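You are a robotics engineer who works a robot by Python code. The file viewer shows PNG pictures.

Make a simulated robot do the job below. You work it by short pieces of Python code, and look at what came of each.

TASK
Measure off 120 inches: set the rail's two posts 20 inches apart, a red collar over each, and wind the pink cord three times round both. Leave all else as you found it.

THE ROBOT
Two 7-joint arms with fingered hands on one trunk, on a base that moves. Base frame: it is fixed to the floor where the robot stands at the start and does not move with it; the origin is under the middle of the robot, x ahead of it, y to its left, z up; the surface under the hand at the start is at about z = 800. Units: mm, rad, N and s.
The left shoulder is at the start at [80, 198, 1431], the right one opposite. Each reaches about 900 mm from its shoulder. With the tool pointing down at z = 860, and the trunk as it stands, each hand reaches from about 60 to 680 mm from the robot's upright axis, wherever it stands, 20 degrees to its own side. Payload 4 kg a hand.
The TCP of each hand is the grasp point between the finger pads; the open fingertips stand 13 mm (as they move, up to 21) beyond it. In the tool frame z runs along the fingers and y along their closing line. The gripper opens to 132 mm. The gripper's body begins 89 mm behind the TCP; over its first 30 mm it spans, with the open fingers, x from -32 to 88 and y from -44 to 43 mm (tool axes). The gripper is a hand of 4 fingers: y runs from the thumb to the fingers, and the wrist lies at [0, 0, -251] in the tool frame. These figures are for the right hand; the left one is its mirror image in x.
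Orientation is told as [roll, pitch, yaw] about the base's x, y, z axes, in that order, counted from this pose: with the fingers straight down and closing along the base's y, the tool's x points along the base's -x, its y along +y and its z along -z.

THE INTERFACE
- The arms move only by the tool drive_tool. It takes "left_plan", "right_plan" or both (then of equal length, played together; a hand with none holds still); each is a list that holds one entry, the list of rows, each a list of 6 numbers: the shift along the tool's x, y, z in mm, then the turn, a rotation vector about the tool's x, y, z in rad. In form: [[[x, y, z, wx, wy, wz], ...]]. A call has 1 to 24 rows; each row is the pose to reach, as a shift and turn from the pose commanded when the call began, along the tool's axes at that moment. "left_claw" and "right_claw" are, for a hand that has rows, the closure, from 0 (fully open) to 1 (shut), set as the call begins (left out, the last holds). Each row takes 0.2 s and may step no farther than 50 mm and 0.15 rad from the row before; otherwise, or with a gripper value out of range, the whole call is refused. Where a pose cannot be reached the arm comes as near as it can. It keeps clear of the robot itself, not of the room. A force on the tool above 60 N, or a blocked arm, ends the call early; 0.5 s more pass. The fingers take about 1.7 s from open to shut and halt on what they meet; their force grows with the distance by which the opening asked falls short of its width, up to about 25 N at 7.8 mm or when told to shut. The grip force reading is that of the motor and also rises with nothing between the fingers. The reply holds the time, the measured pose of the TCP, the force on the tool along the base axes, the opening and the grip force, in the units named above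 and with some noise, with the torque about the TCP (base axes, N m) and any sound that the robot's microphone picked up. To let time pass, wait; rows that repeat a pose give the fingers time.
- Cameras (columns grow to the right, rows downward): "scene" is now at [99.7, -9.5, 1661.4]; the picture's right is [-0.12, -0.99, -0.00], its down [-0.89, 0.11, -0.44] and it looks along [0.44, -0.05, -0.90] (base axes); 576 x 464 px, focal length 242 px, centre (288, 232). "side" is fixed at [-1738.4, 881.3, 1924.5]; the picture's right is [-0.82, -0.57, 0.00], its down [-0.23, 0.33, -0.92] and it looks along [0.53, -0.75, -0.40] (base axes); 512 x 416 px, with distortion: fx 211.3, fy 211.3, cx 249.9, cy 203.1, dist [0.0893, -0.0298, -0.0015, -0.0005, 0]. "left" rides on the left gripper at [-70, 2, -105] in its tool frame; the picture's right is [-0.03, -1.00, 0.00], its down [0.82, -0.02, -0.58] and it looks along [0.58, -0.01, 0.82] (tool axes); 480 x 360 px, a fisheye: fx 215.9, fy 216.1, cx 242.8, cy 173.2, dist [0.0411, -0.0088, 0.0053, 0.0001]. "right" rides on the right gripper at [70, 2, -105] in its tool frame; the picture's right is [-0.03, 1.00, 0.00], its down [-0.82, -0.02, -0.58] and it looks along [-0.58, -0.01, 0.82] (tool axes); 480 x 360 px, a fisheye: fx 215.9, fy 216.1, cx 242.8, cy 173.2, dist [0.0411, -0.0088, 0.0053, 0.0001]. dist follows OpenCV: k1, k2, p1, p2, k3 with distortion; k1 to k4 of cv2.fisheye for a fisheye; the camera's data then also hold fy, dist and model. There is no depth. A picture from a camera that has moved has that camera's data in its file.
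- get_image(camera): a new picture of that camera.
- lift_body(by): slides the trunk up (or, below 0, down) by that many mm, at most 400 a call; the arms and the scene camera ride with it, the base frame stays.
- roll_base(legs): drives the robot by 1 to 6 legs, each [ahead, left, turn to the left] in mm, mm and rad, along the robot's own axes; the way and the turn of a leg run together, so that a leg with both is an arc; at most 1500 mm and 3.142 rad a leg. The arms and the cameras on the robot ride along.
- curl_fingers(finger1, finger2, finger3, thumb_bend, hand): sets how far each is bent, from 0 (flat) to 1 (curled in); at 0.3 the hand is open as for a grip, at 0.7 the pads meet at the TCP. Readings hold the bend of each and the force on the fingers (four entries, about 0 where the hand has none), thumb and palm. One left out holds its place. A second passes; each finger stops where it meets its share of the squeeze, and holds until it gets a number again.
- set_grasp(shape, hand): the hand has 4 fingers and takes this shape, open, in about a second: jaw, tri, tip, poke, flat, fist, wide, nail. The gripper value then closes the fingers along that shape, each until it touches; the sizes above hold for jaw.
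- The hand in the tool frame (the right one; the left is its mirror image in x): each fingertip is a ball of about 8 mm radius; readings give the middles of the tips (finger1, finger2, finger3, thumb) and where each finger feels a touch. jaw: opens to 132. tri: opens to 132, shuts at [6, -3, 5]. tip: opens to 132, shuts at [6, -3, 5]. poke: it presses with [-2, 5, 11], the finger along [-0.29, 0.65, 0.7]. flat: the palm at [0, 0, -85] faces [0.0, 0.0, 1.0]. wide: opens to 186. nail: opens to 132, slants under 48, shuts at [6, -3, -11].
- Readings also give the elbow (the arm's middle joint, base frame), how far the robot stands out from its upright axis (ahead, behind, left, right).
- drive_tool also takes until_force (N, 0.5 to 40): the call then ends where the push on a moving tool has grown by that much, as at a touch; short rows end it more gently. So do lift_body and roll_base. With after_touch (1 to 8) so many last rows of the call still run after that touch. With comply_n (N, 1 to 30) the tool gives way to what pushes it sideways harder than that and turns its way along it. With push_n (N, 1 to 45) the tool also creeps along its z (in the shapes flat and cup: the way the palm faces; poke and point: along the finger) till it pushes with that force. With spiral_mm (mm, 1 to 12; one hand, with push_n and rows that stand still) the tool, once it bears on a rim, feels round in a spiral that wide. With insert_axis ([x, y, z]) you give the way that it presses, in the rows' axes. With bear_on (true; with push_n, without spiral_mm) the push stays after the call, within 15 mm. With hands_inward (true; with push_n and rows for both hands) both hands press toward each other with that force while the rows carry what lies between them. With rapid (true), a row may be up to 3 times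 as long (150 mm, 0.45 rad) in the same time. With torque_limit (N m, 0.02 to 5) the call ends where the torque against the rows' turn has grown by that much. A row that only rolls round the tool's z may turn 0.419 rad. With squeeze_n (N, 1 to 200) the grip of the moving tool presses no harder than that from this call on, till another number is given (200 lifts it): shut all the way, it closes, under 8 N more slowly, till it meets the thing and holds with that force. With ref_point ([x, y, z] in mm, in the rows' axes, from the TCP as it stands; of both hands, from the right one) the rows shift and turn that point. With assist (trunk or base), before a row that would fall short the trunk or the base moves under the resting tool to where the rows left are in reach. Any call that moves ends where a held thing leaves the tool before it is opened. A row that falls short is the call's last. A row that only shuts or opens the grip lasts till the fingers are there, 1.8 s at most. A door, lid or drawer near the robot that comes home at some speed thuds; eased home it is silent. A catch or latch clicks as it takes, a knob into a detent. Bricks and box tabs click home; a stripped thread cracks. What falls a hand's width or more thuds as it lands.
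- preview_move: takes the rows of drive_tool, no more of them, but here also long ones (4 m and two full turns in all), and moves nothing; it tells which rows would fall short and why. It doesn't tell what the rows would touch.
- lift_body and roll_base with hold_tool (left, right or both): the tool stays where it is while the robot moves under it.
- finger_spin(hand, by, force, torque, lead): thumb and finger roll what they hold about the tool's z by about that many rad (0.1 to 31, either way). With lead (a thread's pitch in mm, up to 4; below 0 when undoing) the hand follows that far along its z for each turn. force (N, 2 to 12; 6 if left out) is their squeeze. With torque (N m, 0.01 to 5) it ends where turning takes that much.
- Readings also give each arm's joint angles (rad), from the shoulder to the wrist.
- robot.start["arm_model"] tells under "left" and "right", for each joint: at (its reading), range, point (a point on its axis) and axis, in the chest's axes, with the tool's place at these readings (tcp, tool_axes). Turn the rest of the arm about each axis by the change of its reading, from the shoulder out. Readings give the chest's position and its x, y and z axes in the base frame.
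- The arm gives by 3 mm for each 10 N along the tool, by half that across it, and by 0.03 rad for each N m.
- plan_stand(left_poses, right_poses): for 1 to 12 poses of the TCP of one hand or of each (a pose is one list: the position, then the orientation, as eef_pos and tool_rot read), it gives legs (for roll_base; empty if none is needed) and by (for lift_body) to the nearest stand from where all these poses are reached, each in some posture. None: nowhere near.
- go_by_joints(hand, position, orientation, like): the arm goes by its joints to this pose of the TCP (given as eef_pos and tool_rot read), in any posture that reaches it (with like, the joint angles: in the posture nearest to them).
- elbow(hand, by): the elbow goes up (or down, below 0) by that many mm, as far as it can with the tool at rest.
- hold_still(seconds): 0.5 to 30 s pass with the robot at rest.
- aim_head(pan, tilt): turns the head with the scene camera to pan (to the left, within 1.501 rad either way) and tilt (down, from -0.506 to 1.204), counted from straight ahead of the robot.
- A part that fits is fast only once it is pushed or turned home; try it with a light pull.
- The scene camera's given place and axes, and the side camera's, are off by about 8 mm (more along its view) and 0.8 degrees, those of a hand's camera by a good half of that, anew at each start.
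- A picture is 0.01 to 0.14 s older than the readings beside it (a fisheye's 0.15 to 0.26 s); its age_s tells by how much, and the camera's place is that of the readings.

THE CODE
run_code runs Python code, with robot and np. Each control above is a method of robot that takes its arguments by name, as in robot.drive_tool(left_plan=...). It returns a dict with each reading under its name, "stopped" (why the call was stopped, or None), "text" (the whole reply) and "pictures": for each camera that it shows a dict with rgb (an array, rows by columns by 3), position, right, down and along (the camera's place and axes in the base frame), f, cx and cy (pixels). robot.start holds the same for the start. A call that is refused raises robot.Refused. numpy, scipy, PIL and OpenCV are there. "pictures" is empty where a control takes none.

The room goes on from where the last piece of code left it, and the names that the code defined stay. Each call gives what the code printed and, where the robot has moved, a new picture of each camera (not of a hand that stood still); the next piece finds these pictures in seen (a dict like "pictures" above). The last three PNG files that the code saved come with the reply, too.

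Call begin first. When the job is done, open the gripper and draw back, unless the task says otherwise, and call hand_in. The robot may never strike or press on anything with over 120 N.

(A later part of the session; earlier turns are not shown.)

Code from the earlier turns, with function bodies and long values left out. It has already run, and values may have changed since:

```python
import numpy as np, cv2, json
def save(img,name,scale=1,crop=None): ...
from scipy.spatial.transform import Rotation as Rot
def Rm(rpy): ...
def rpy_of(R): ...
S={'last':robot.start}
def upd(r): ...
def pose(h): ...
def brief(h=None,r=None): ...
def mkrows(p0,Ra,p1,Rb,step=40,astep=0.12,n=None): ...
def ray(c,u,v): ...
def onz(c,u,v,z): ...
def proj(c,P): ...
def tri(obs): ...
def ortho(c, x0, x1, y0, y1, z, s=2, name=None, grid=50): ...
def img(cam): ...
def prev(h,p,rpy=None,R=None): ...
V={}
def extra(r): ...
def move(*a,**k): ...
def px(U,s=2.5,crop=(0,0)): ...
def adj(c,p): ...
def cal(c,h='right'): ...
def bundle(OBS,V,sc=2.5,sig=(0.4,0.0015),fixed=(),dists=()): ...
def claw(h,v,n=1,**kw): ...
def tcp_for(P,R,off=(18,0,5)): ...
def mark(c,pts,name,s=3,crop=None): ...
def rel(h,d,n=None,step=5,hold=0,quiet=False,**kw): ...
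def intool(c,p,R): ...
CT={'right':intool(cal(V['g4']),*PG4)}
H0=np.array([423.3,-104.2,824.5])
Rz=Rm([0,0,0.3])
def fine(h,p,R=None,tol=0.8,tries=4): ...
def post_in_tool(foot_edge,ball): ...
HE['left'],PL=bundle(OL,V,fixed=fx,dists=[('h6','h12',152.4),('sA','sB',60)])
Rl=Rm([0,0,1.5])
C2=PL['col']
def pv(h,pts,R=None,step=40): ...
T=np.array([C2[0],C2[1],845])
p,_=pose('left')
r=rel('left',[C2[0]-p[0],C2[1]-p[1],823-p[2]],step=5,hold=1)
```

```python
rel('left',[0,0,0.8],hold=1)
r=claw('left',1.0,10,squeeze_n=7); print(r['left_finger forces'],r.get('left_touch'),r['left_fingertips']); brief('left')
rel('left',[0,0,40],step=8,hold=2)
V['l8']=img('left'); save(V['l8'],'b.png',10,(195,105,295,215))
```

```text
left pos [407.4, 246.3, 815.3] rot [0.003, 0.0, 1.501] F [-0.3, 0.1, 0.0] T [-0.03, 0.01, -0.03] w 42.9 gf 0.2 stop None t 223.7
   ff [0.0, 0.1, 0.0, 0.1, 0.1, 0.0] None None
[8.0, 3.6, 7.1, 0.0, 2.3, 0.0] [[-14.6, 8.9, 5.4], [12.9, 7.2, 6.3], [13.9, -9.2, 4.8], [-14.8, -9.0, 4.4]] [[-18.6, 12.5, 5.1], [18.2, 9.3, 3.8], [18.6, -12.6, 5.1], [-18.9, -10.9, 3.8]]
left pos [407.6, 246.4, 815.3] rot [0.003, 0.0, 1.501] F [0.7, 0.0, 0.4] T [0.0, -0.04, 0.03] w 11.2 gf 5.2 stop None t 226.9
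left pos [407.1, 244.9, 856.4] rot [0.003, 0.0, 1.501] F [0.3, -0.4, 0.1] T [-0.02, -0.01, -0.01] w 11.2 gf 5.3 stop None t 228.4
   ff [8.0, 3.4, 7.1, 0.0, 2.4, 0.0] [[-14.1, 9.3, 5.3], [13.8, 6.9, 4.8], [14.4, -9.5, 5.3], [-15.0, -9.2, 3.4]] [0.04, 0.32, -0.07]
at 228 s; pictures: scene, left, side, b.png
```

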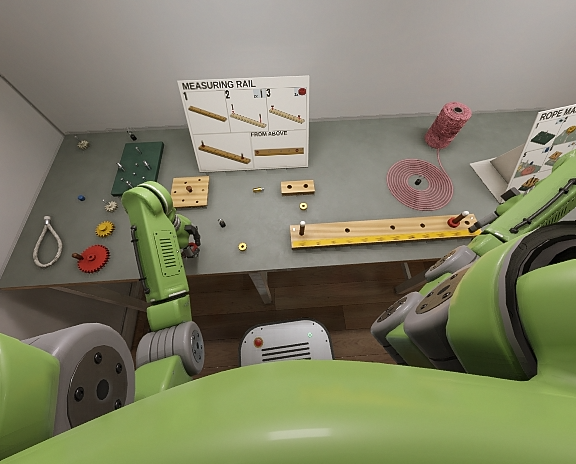

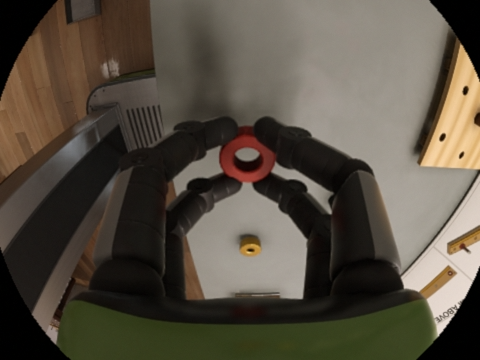

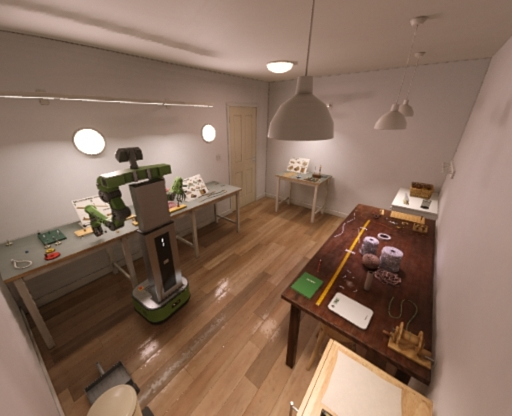

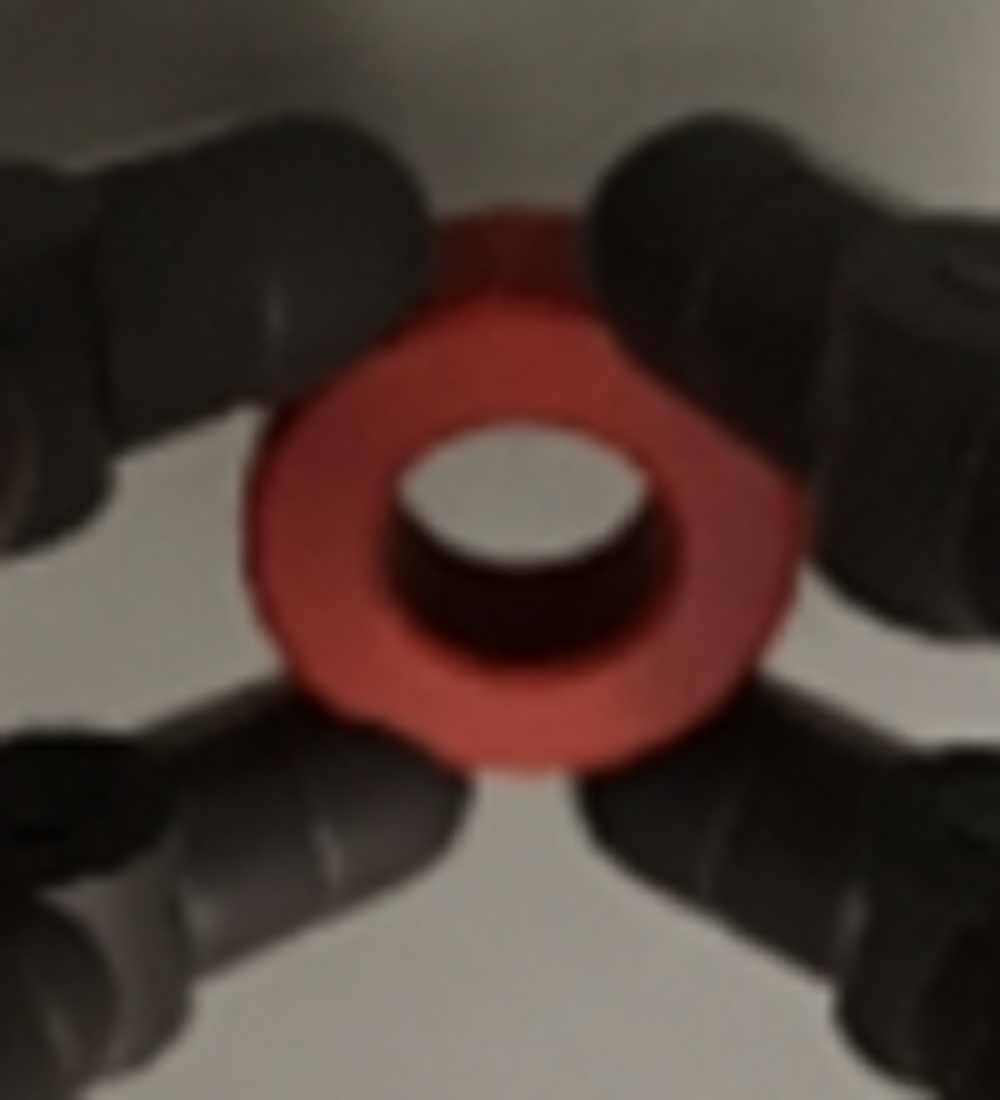

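```python
cl=CT['left']; cr=(195,105)
t=np.array([onz(cl,*px(U,10,cr),0.7) for U in [(530,420),(530,672),(385,545),(682,545)]]); print(t)
print(onz(cl,*px((522,570),10,cr),15))
offl=np.array([t[:2,0].mean(),t[2:,1].mean(),15]); print(offl)
move('left',[420,200,940],R=Rl,step=25)
r=move('left',tcp_for(H0+[0,0,100],Rl,offl),R=Rl,step=30,hold=2)
T=tcp_for(H0+[0.3,0.3,77.5],Rl,offl); move('left',T,R=Rl,step=6,hold=2); fine('left',T,tol=0.9,tries=3)
V['l9']=img('left'); mark(cal(V['l9'],'left'),[H0],'a.png',8,(185,60,305,200)); save(V['l9'],'b.png',20,(222,135,272,185))
```

```text
[[ -8.95  -1.04   0.7 ]
 [  8.64  -1.76   0.7 ]
 [ -0.29   7.21   0.7 ]
 [ -0.85 -10.41   0.7 ]]
[10.29 -1.51 15.  ]
[-0.16 -1.6  15.  ]
left pos [421.2, 200.9, 938.1] rot [0.003, 0.0, 1.501] F [0.1, 0.2, -1.0] T [-0.01, -0.01, -0.01] w 11.2 gf 4.9 stop None t 229.8
left pos [419.7, -104.5, 942.1] rot [-0.006, 0.0, 1.5] F [-0.2, -0.1, 0.0] T [0.01, -0.02, -0.02] w 13.0 gf 5.0 stop None t 232.8
left pos [422.7, -105.8, 918.6] rot [-0.006, 0.0, 1.5] F [0.6, 0.1, 0.2] T [0.01, 0.0, 0.01] w 13.2 gf 5.0 stop None t 234.3
left pos [422.7, -103.8, 916.3] rot [-0.004, -0.002, 1.501] F [0.4, -1.2, 0.2] T [0.04, 0.0, -0.03] w 13.2 gf 5.1 stop None t 237.4
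at 237 s; pictures: scene, left, side, a.png, b.png
```

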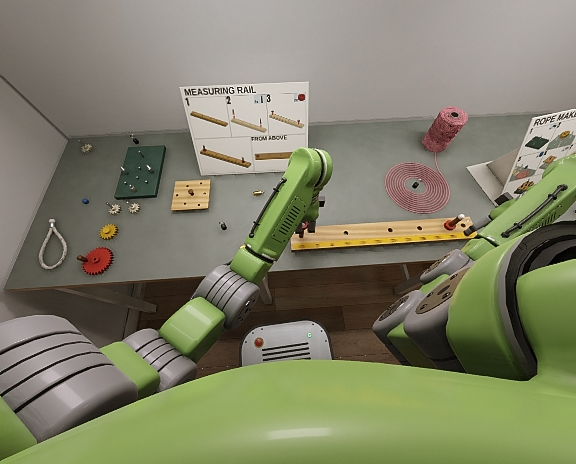

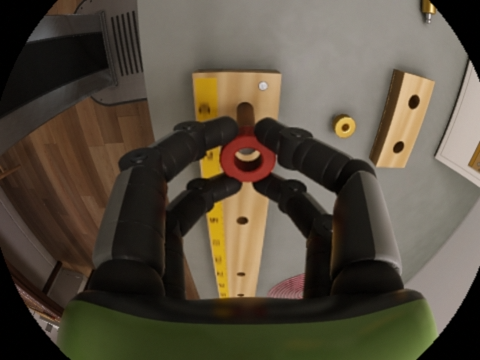

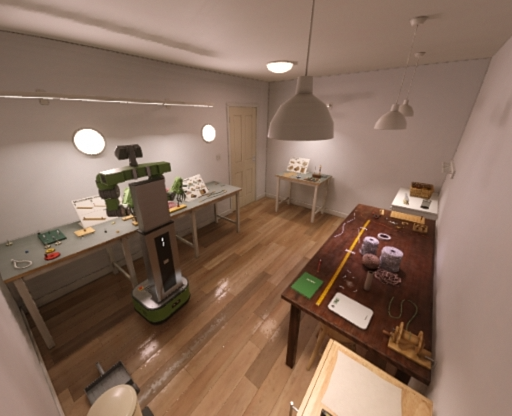

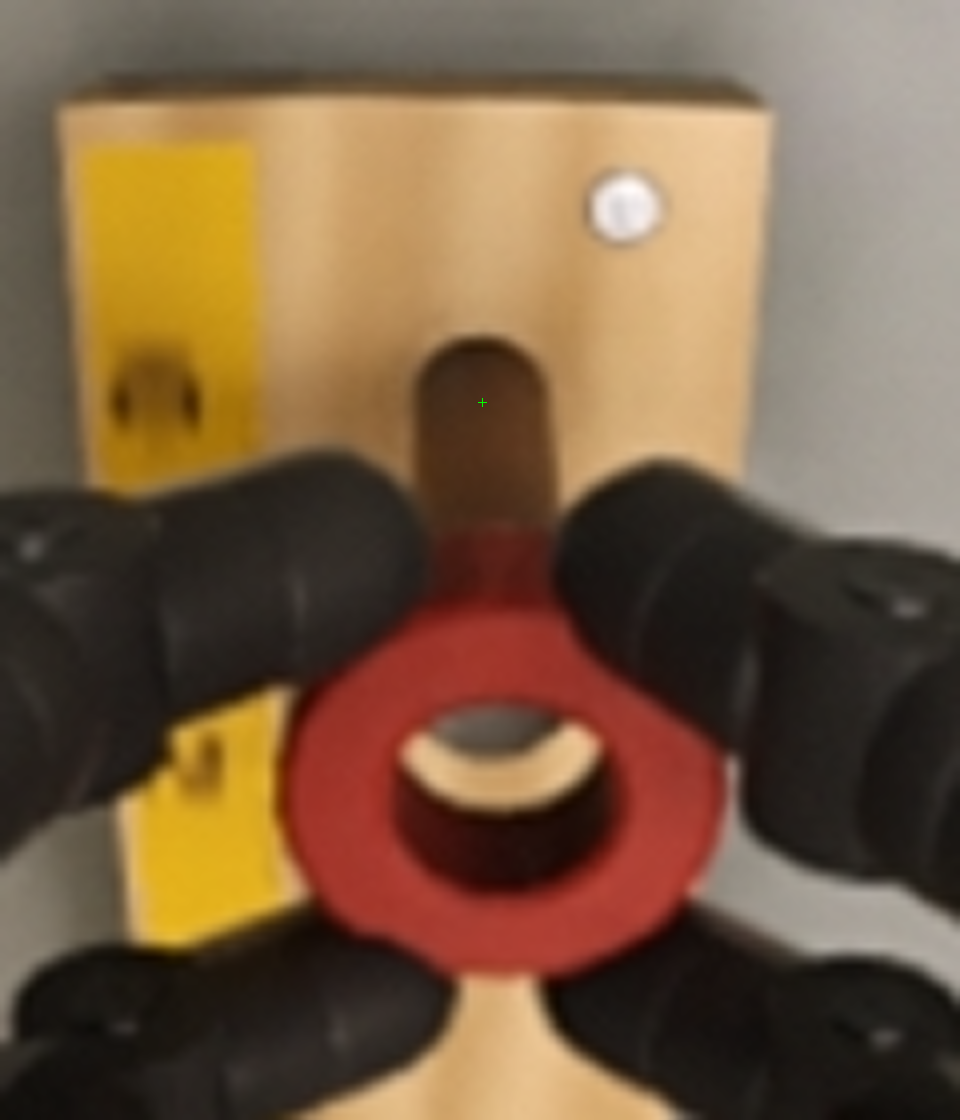

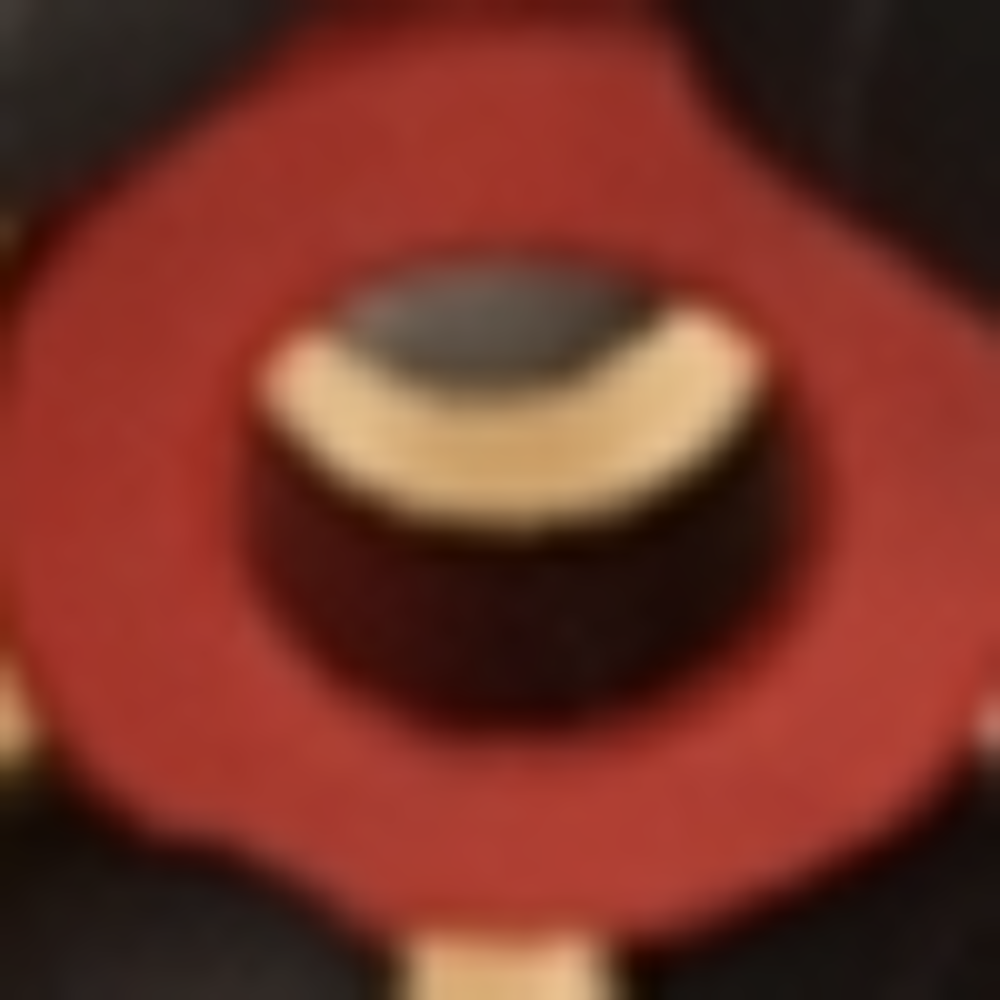

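```python
print(onz(cl,*px((483,335),8,(185,60)),91.8)+[8.2,0,0])
rel('left',Rl@np.array([-1.6,1.0,1.5]),n=2,hold=3)
V['l9']=img('left'); save(V['l9'],'a.png',20,(222,135,272,185))
rel('left',[0,0,-13],step=0.8,until_force=2.5)
V['l10']=img('left'); save(V['l10'],'b.png',20,(222,135,272,185))
```

```text
[-0.22 -0.09 91.8 ]
left pos [421.2, -103.4, 915.1] rot [-0.004, -0.002, 1.501] F [0.4, -0.1, -0.6] T [-0.04, 0.0, 0.01] w 13.2 gf 4.8 stop None t 238.5
   ff [8.0, 3.0, 8.5, 0.0, 2.9, 0.0] [[-14.1, 8.3, 5.6], [13.9, 7.0, 4.2], [14.1, -8.7, 4.8], [-15.4, -10.1, 4.6]] [0.18, -0.25, -0.22]
left pos [420.8, -103.3, 901.6] rot [-0.004, -0.002, 1.501] F [-0.7, -0.5, 0.1] T [0.0, -0.02, 0.01] w 13.2 gf 5.2 stop None t 242.1
   ff [8.0, 2.9, 8.5, 0.0, 3.1, 0.0] [[-13.8, 9.0, 5.1], [14.5, 6.9, 4.4], [13.6, -9.3, 4.7], [-14.8, -9.7, 3.8]] None
at 242 s; pictures: scene, left, side, a.png, b.png
```

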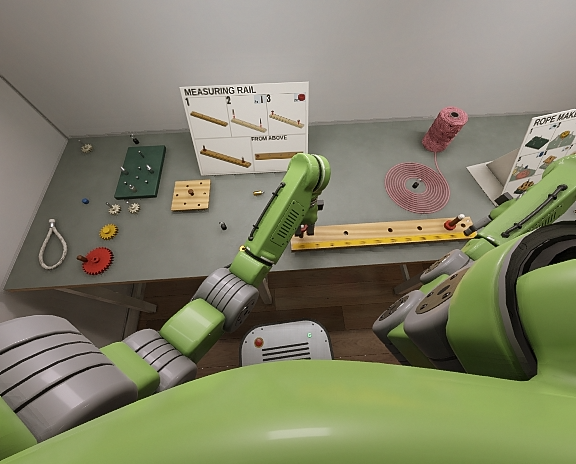

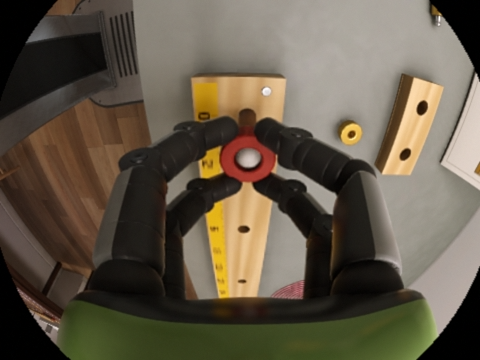

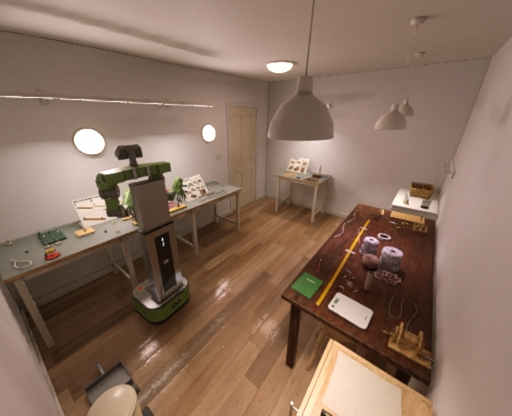

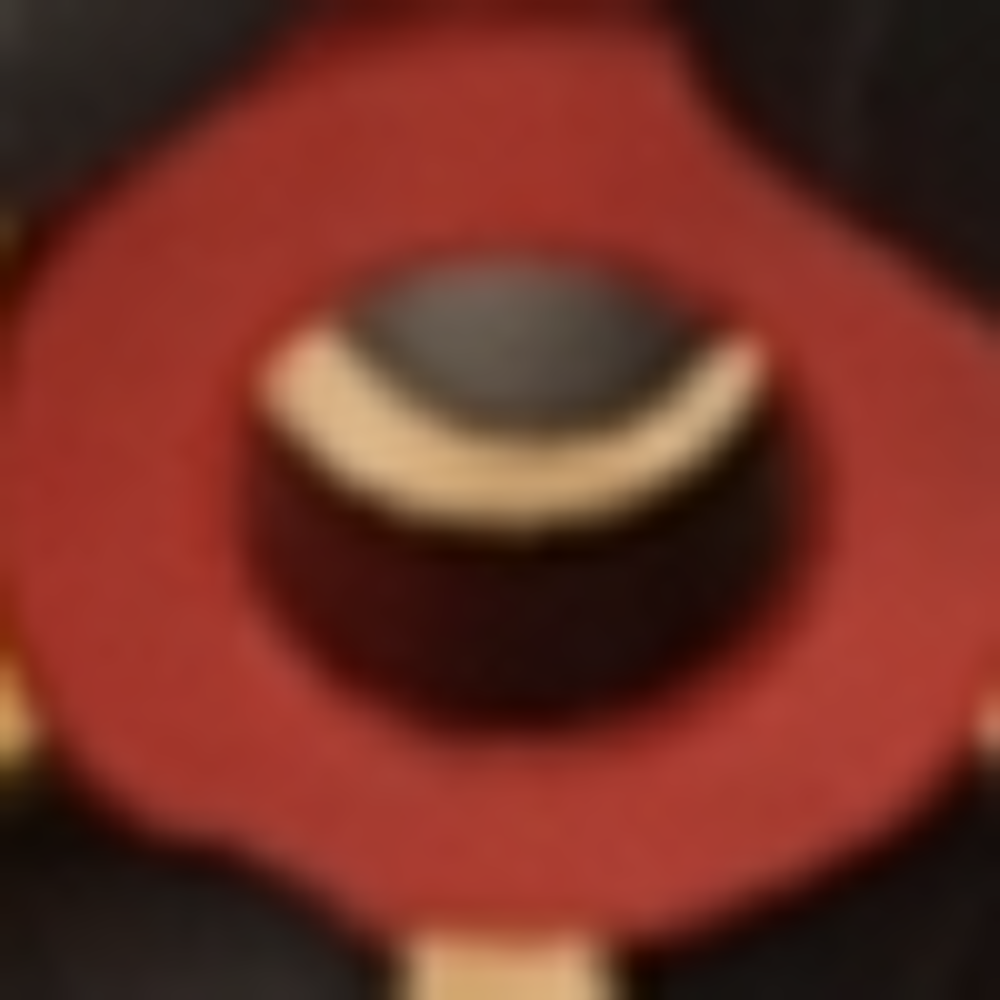

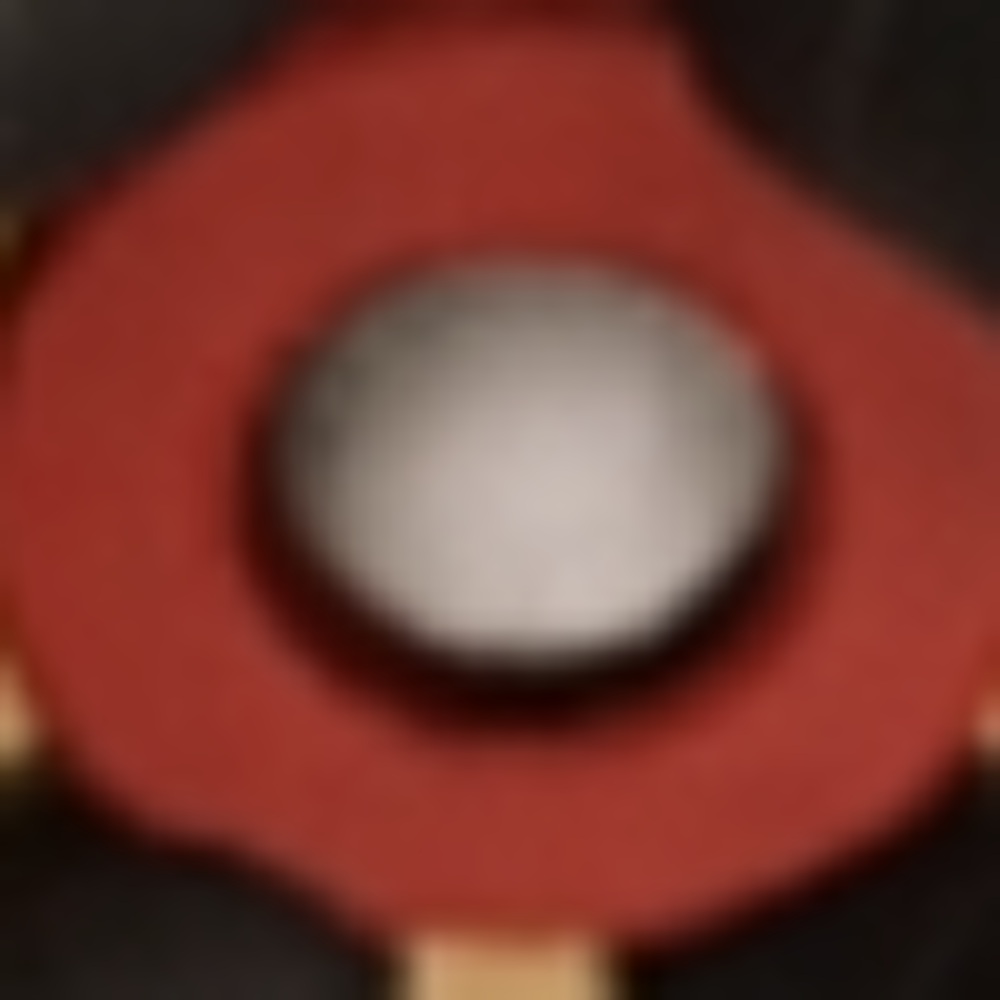

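```python
r=rel('left',[0.5,-0.3,-30],step=3,until_force=4)
if not r['stopped']:
    p,_=pose('left')
    rel('left',[0.3,-0.3,836-p[2]],step=2,until_force=4)
V['l10']=img('left'); save(V['l10'],'b.png',6,(150,80,330,260))
```

```text
left pos [420.9, -102.6, 872.4] rot [-0.004, -0.002, 1.501] F [0.3, 0.4, -0.4] T [0.0, 0.06, 0.0] w 13.2 gf 4.9 stop None t 244.7
   ff [8.0, 3.1, 8.6, 0.0, 3.0, 0.0] [[-14.3, 8.5, 4.9], [14.6, 7.3, 3.3], [14.2, -8.3, 4.6], [-14.3, -9.7, 4.3]] None
left pos [421.0, -104.5, 840.8] rot [-0.004, -0.002, 1.501] F [-0.4, -0.2, 0.4] T [0.03, 0.01, 0.03] w 10.9 gf 7.4 stop stopped in row 19 (left hand): the force on the tool changed by as much as was asked; the commanded pose now lies on the row's line, as far along as the tool got t 249.1
   ff [9.5, 5.7, 8.7, 0.0, 4.2, 0.0] [[-14.1, 8.9, 4.8], [13.6, 6.5, 7.5], [14.1, -8.8, 4.8], [-15.9, -9.2, 2.9]] None
   !! stopped in row 19 (left hand): the force on the tool changed by as much as was asked; the commanded pose now lies on the row's line, as far along as the tool got
at 249 s; pictures: scene, left, side, b.png
```

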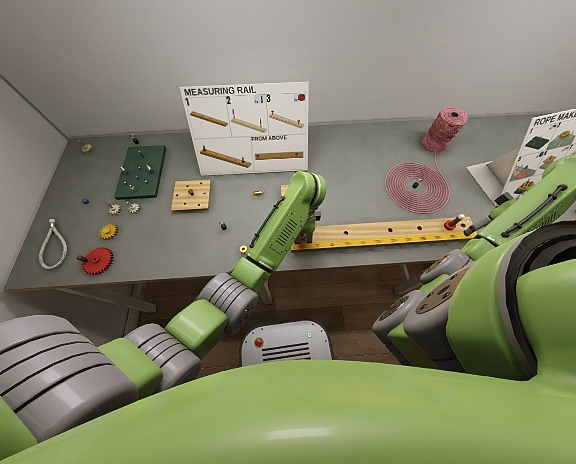

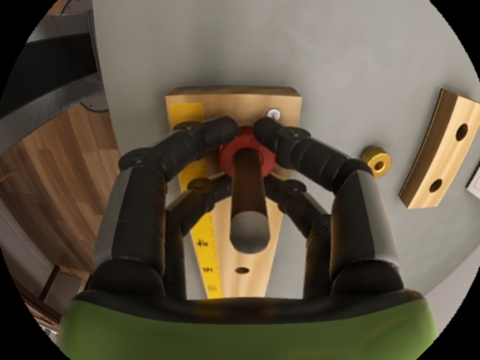

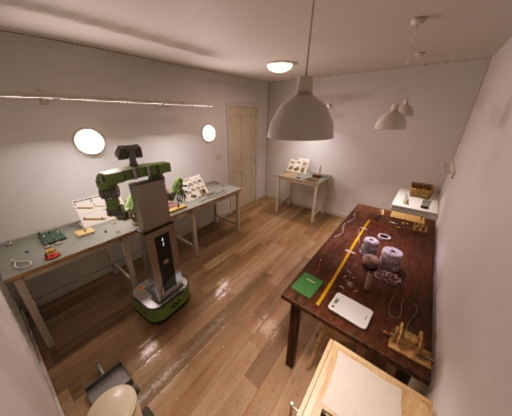

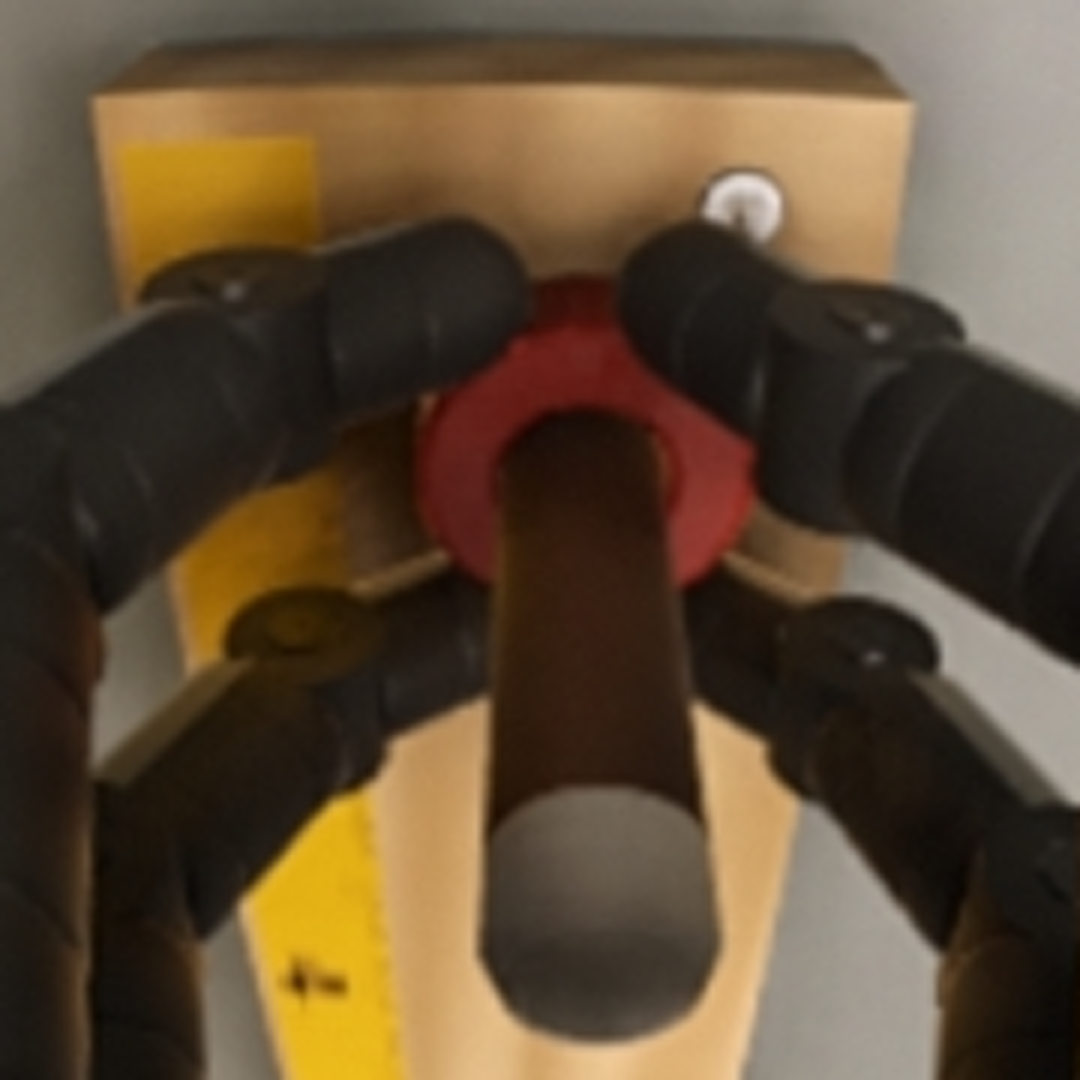

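```python
claw('left',0.62,2)
rel('left',[0,0,100],step=15,hold=2)
V['t0']=img('left'); mark(cal(V['t0'],'left'),[H0,H0+[0,0,14],H0+[0,0,67.5]],'a.png',6,(150,20,330,200))
move('left',[450,250,990],R=Rl)
AM=robot.start['arm_model']
def fk(h,q,links=False):
    m=AM[h]; T=np.eye(4); pts=[]
    for i in range(7):
        a=np.array(m['axis'][i]); p=np.array(m['point'][i]); pts.append(T[:3,:3]@p+T[:3,3])
        Rr=Rot.from_rotvec(a/np.linalg.norm(a)*(q[i]-m['at'][i])).as_matrix(); M=np.eye(4); M[:3,:3]=Rr; M[:3,3]=p-Rr@p; T=T@M
    P=T[:3,:3]@np.array(m['tcp'])+T[:3,3]; R=T[:3,:3]@np.array(m['tool_axes']).T
    return (P,R,np.array(pts)) if links else (P,R)
r=S['last']
for h in ('left','right'):
    P,R,L=fk(h,r[h+'_joint angles'],True); Ca=np.array(r['chest axes']).T; print(h,Ca@P+r['chest position'],r[h+'_eef_pos'],rpy_of(Ca@R)); print(L+r['chest position'])
print(r['chest position'],r['trunk travel left (down, up)'])
```

```text
left pos [423.4, -103.3, 939.2] rot [0.001, 0.002, 1.503] F [-0.4, -0.3, 0.1] T [-0.02, -0.02, 0.0] w 50.4 gf 0.0 stop None t 252.6
   ff [0.1, 0.0, 0.1, 0.0, 0.0, 0.0] None [0.29, 0.26, 0.15]
left pos [451.3, 253.1, 993.8] rot [-0.003, 0.003, 1.492] F [0.1, -0.5, 0.0] T [0.0, 0.04, -0.01] w 50.4 gf 0.1 stop None t 255.0
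left [449.2  252.71 993.78] [451.3, 253.1, 993.8] [-0.    0.    1.49]
[[  70.2   197.   1430.8 ]
 [  70.36  196.99 1330.7 ]
 [  -4.43  185.74 1180.76]
 [ 161.72  210.29 1144.8 ]
 [ 264.16  225.49 1155.04]
 [ 448.89  252.88 1245.61]
 [ 449.21  252.56 1175.61]]
right [ 312.   -609.    935.34] [314.3, -607.7, 934.6] [-0.  -0.   0.3]
[[  70.2  -198.   1431.1 ]
 [  70.39 -198.1  1331.  ]
 [  80.76 -215.45 1164.33]
 [ 161.73 -353.82 1102.91]
 [ 214.19 -443.66 1107.39]
 [ 310.66 -608.91 1187.63]
 [ 310.9  -609.23 1117.63]]
[-6.9, -1.7, 1330.6] [-741.0, 99.0]
at 255 s; pictures: scene, left, side, a.png
```

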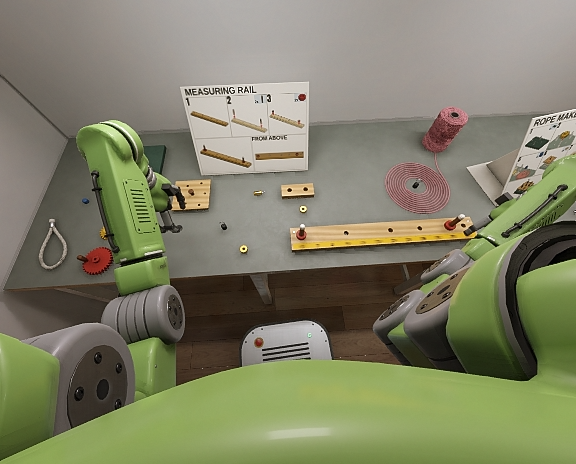

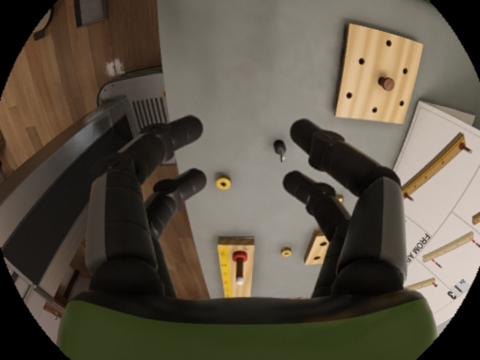

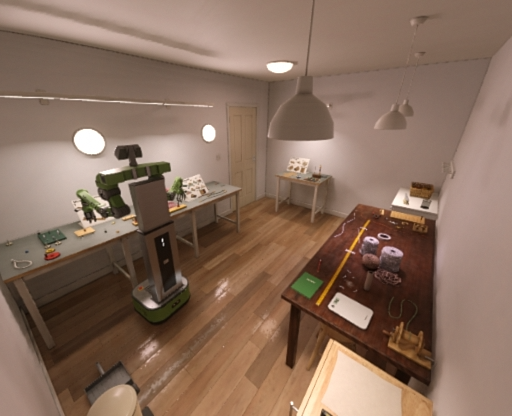

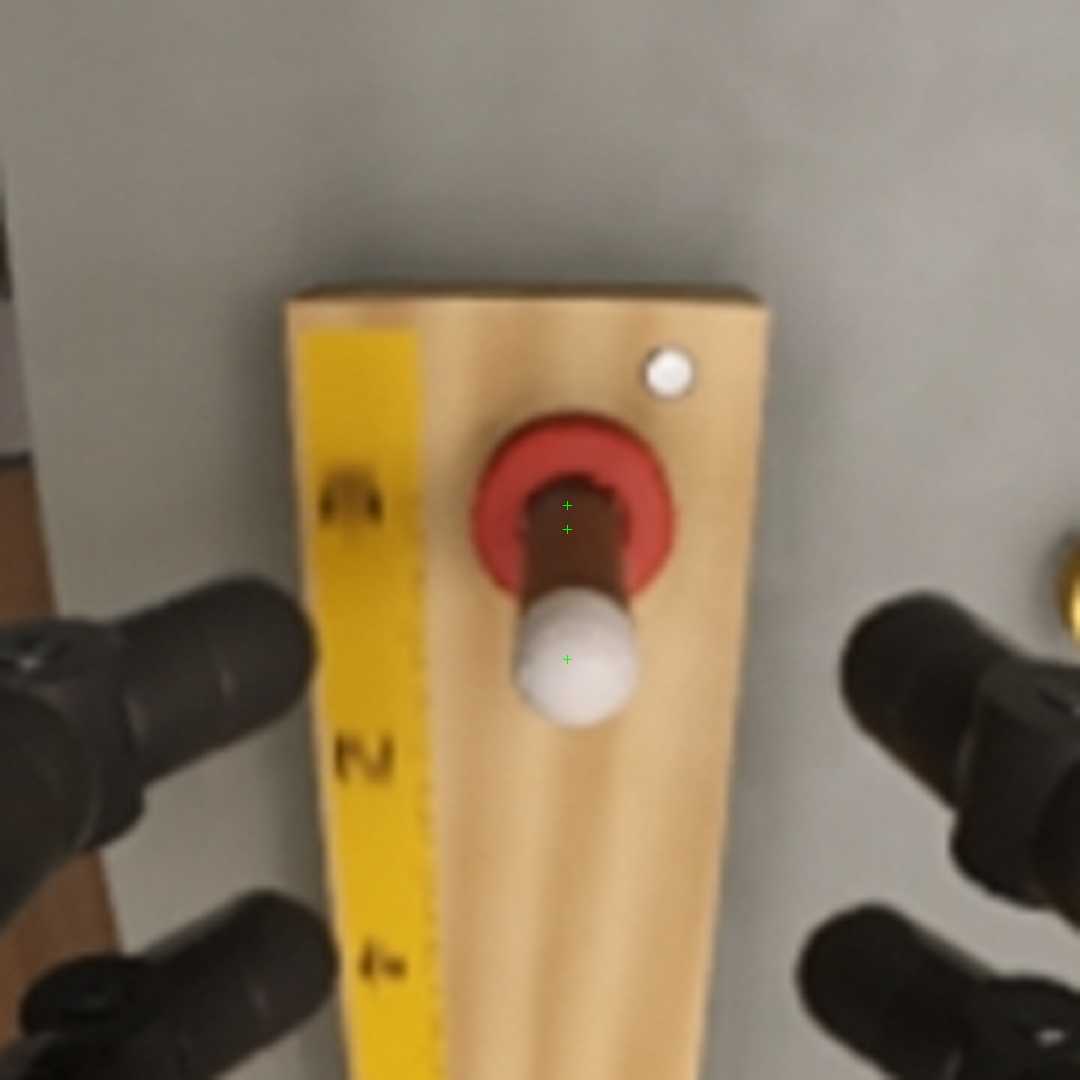

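```python
move('left',[450,400,1000],R=Rl)
move('right',[400,-560,970],R=Rz)
r=upd(robot.roll_base(legs=[[0,-200,0]])); extra(r); brief(); print(r['robot x, y, heading'],r['chest position'])
pv('right',[[500,-600,950],[600,-575,900],[600,-575,815],[600,-575,900],[500,-680,885],[330,-680,885],[330,-600,885],[400,-350,885],[360,-100,885],[420,-40,885],[490,-100,885]],Rz)
upd(robot.aim_head(pan=-0.35,tilt=1.11))
```

```text
left pos [449.8, 397.3, 996.9] rot [0.003, 0.004, 1.502] F [0.4, 0.5, -0.3] T [0.0, 0.0, 0.01] w 50.4 gf 0.0 stop None t 256.8
right pos [401.2, -561.2, 968.8] rot [-0.002, 0.003, 0.3] F [-0.2, -0.4, 0.4] T [0.0, 0.01, -0.02] w 50.5 gf 0.2 stop None t 258.0
left pos [449.2, 204.2, 996.6] rot [0.0, -0.002, 1.504] F [0.1, 0.5, -1.0] T [0.02, -0.05, 0.01] w 50.4 gf 0.1 stop None t 260.3
right pos [403.4, -755.7, 967.9] rot [0.0, 0.001, 0.301] F [-0.3, 0.4, 0.1] T [0.02, -0.03, 0.0] w 50.5 gf 0.1 stop None t 260.3
[-5.4, -192.3, 0.009] [-5.3, -196.5, 1327.6]
every row is in reach
at 261 s; pictures: scene, right, left, side
```

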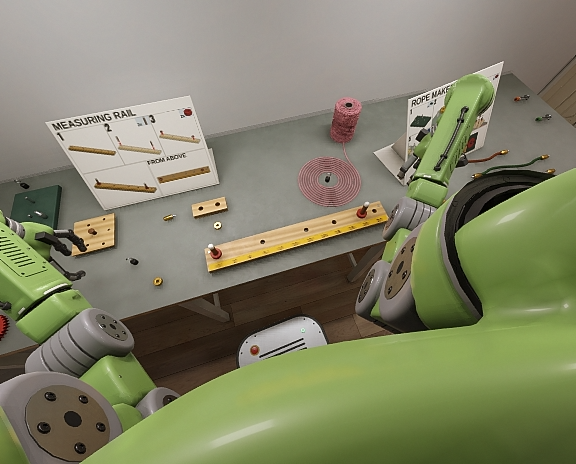

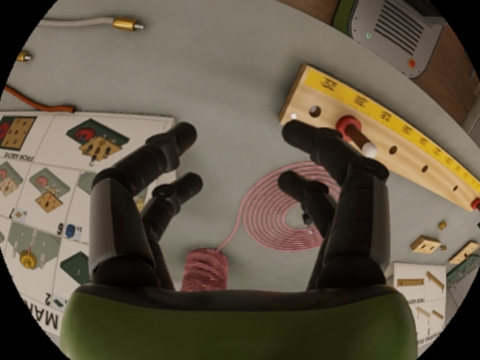

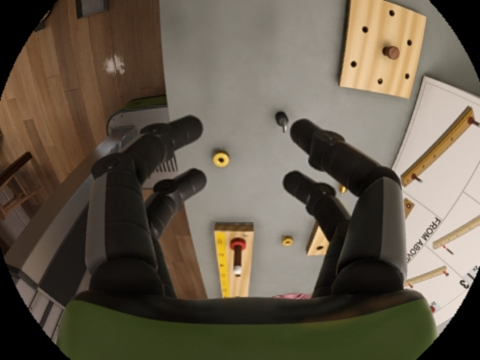

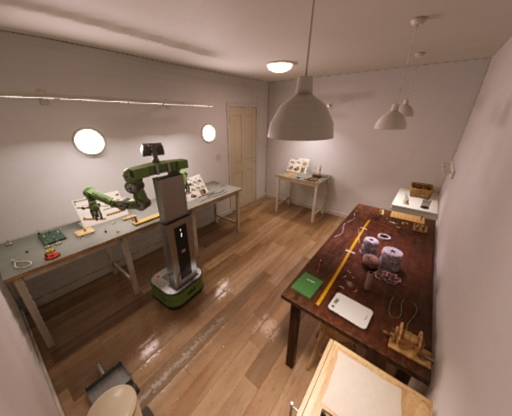

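```python
R00=Rm([0,0,0])
move('right',[480,-620,960],R=R00)
move('right',[520,-575,890],R=R00,hold=3); V['k1']=img('right')
move('right',[600,-575,885],R=R00,hold=3); V['k2']=img('right')
move('right',[585,-530,885],rpy=[0,0,-1.3],hold=3); V['k3']=img('right')
hk=[585,-575,818]
def cropat(c,P,half=30):
    u,v=proj(c,P); return (int(u)-half,int(v)-half,int(u)+half,int(v)+half)
CR={}
for k,n in zip(['k1','k2','k3'],'abc'):
    CR[k]=cropat(cal(V[k]),hk,45); print(CR[k]); save(V[k],n+'.png',10,CR[k])
```

```text
right pos [477.2, -616.7, 962.8] rot [-0.003, 0.001, 0.003] F [-0.5, -0.6, -0.1] T [0.0, -0.02, 0.02] w 50.5 gf 0.1 stop None t 262.7
right pos [523.4, -577.9, 888.5] rot [0.0, -0.005, -0.002] F [0.7, 0.0, 0.1] T [0.0, 0.01, 0.0] w 50.5 gf 0.1 stop None t 264.2
right pos [600.2, -573.7, 880.7] rot [0.002, 0.001, -0.004] F [0.1, 0.3, -0.3] T [0.0, 0.01, 0.02] w 50.5 gf 0.1 stop None t 266.3
right pos [584.5, -531.9, 887.5] rot [0.001, 0.004, -1.297] F [-0.6, 0.0, 0.1] T [-0.02, 0.02, 0.02] w 50.5 gf 0.0 stop None t 269.1
(199, 131, 289, 221)
(192, 62, 282, 152)
(183, 114, 273, 204)
at 269 s; pictures: scene, right, side, a.png, b.png, c.png
```

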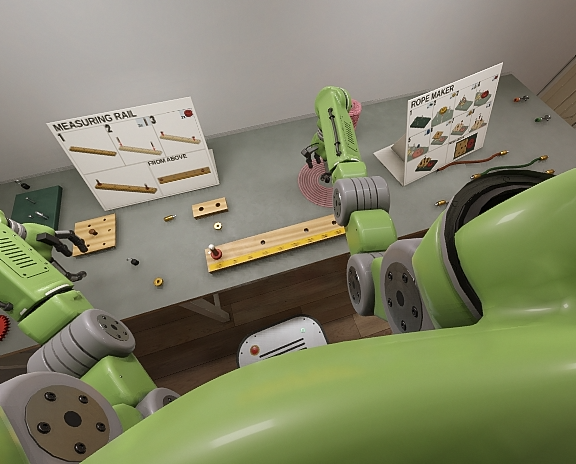

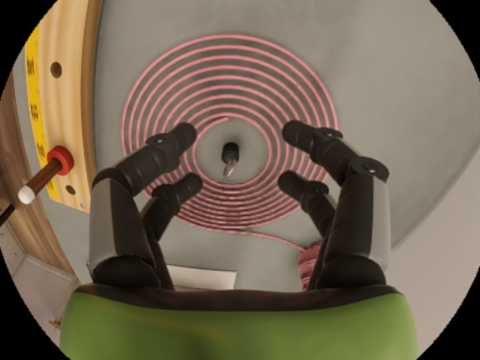

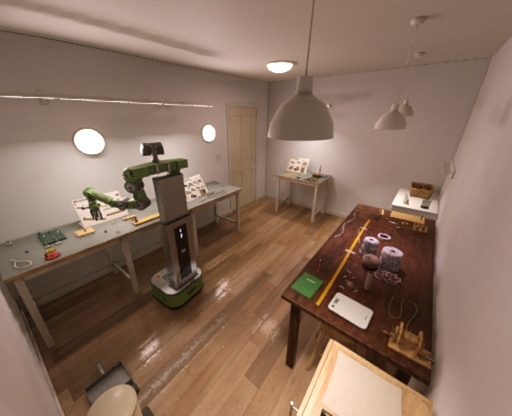

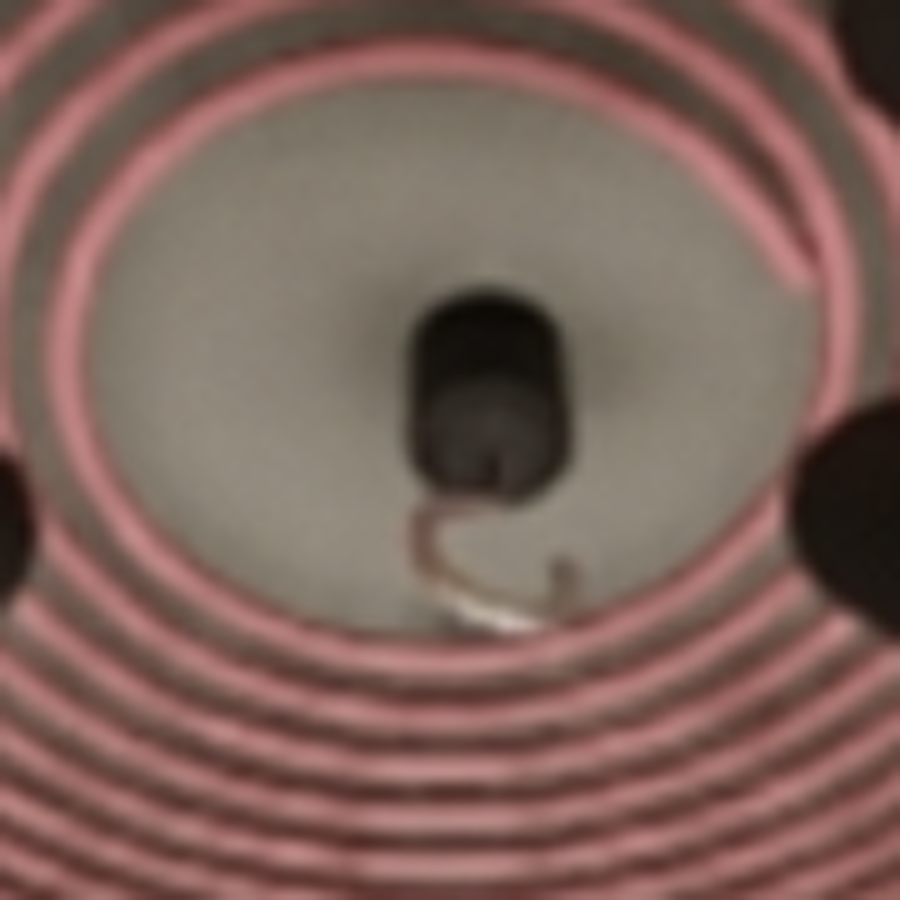

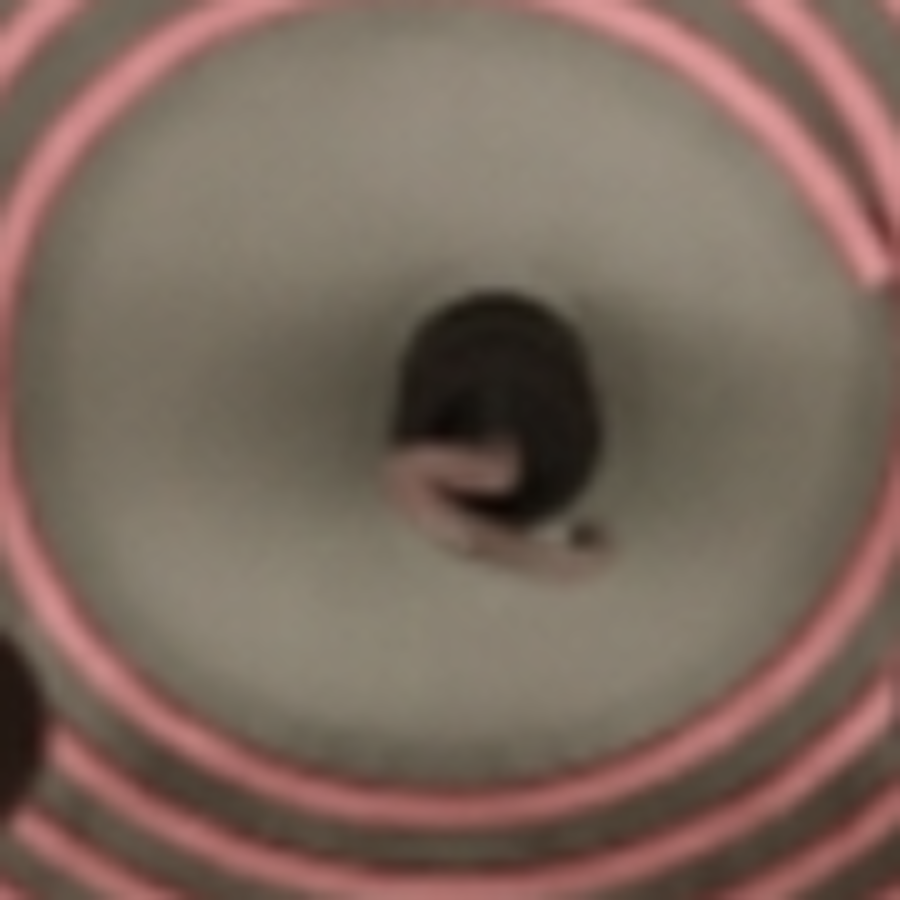

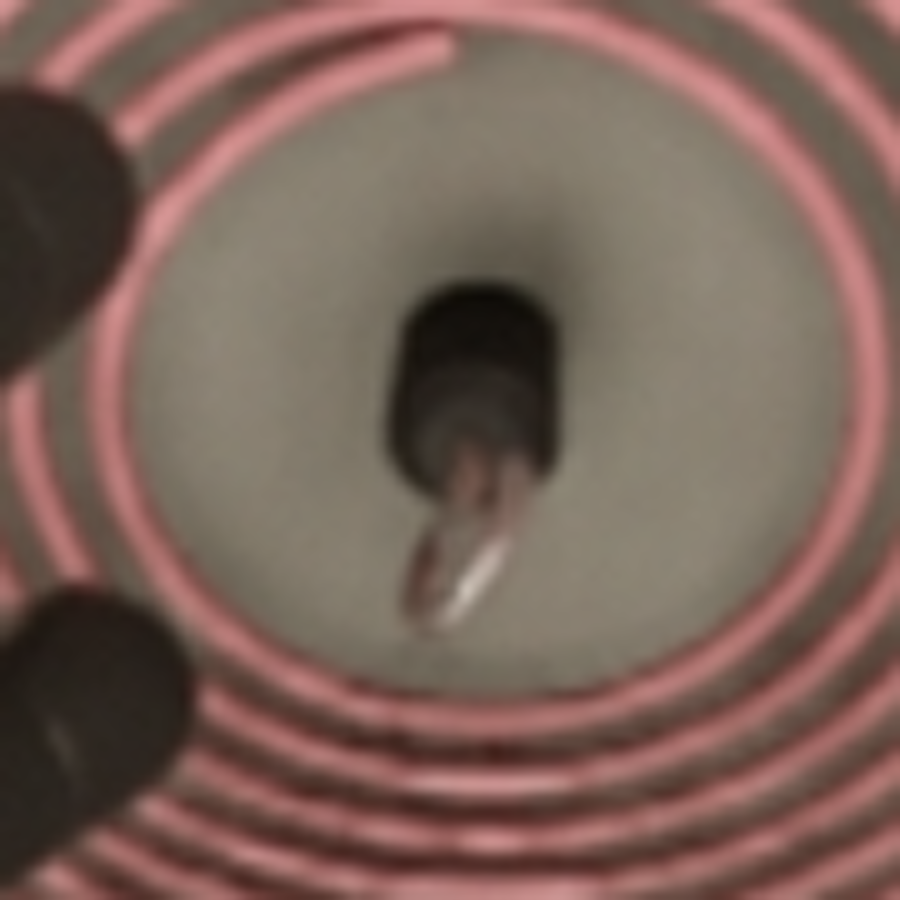

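```python
def T3(d): return tri([(cal(V[k]),*px(U,10,CR[k][:2])) for k,U in d.items()])
HK,res=T3(dict(k1=(490,440),k2=(498,432),k3=(473,432))); print(HK,res)
print(T3(dict(k1=(500,625),k2=(500,555),k3=(455,605))))
print('tip of hook',T3(dict(k1=(563,570),k2=(588,535),k3=(515,465))))
print('cord end',T3(dict(k1=(803,278),k2=(880,275),k3=(450,45))))
c=cal(V['k2']); print('dia',np.linalg.norm(onz(c,*px((393,432),10,CR['k2'][:2]),HK[2])-onz(c,*px((603,432),10,CR['k2'][:2]),HK[2])))
ortho(cal(V['k2']),520,650,-645,-515,802.3,s=7,grid=10,name='a.png')
```

```text
[ 584.78 -572.07  815.35] [array([-0.2,  0.2]), array([-0.4,  1.1]), array([-1. , -0.9])]
(array([ 584.68, -571.92,  845.27]), [array([-0.3,  0.4]), array([-0.3,  1. ]), array([-0.9, -1. ])])
tip of hook (array([ 588.16, -565.05,  832.32]), [array([-0. , -0.2]), array([-0.2,  1.2]), array([-0.7, -0.4])])
cord end (array([ 574.13, -537.99,  802.24]), [array([-0.3,  0.5]), array([-0.5,  0.8]), array([-1. , -1.1])])
dia 17.693313691573614
at 269 s; pictures: a.png
```

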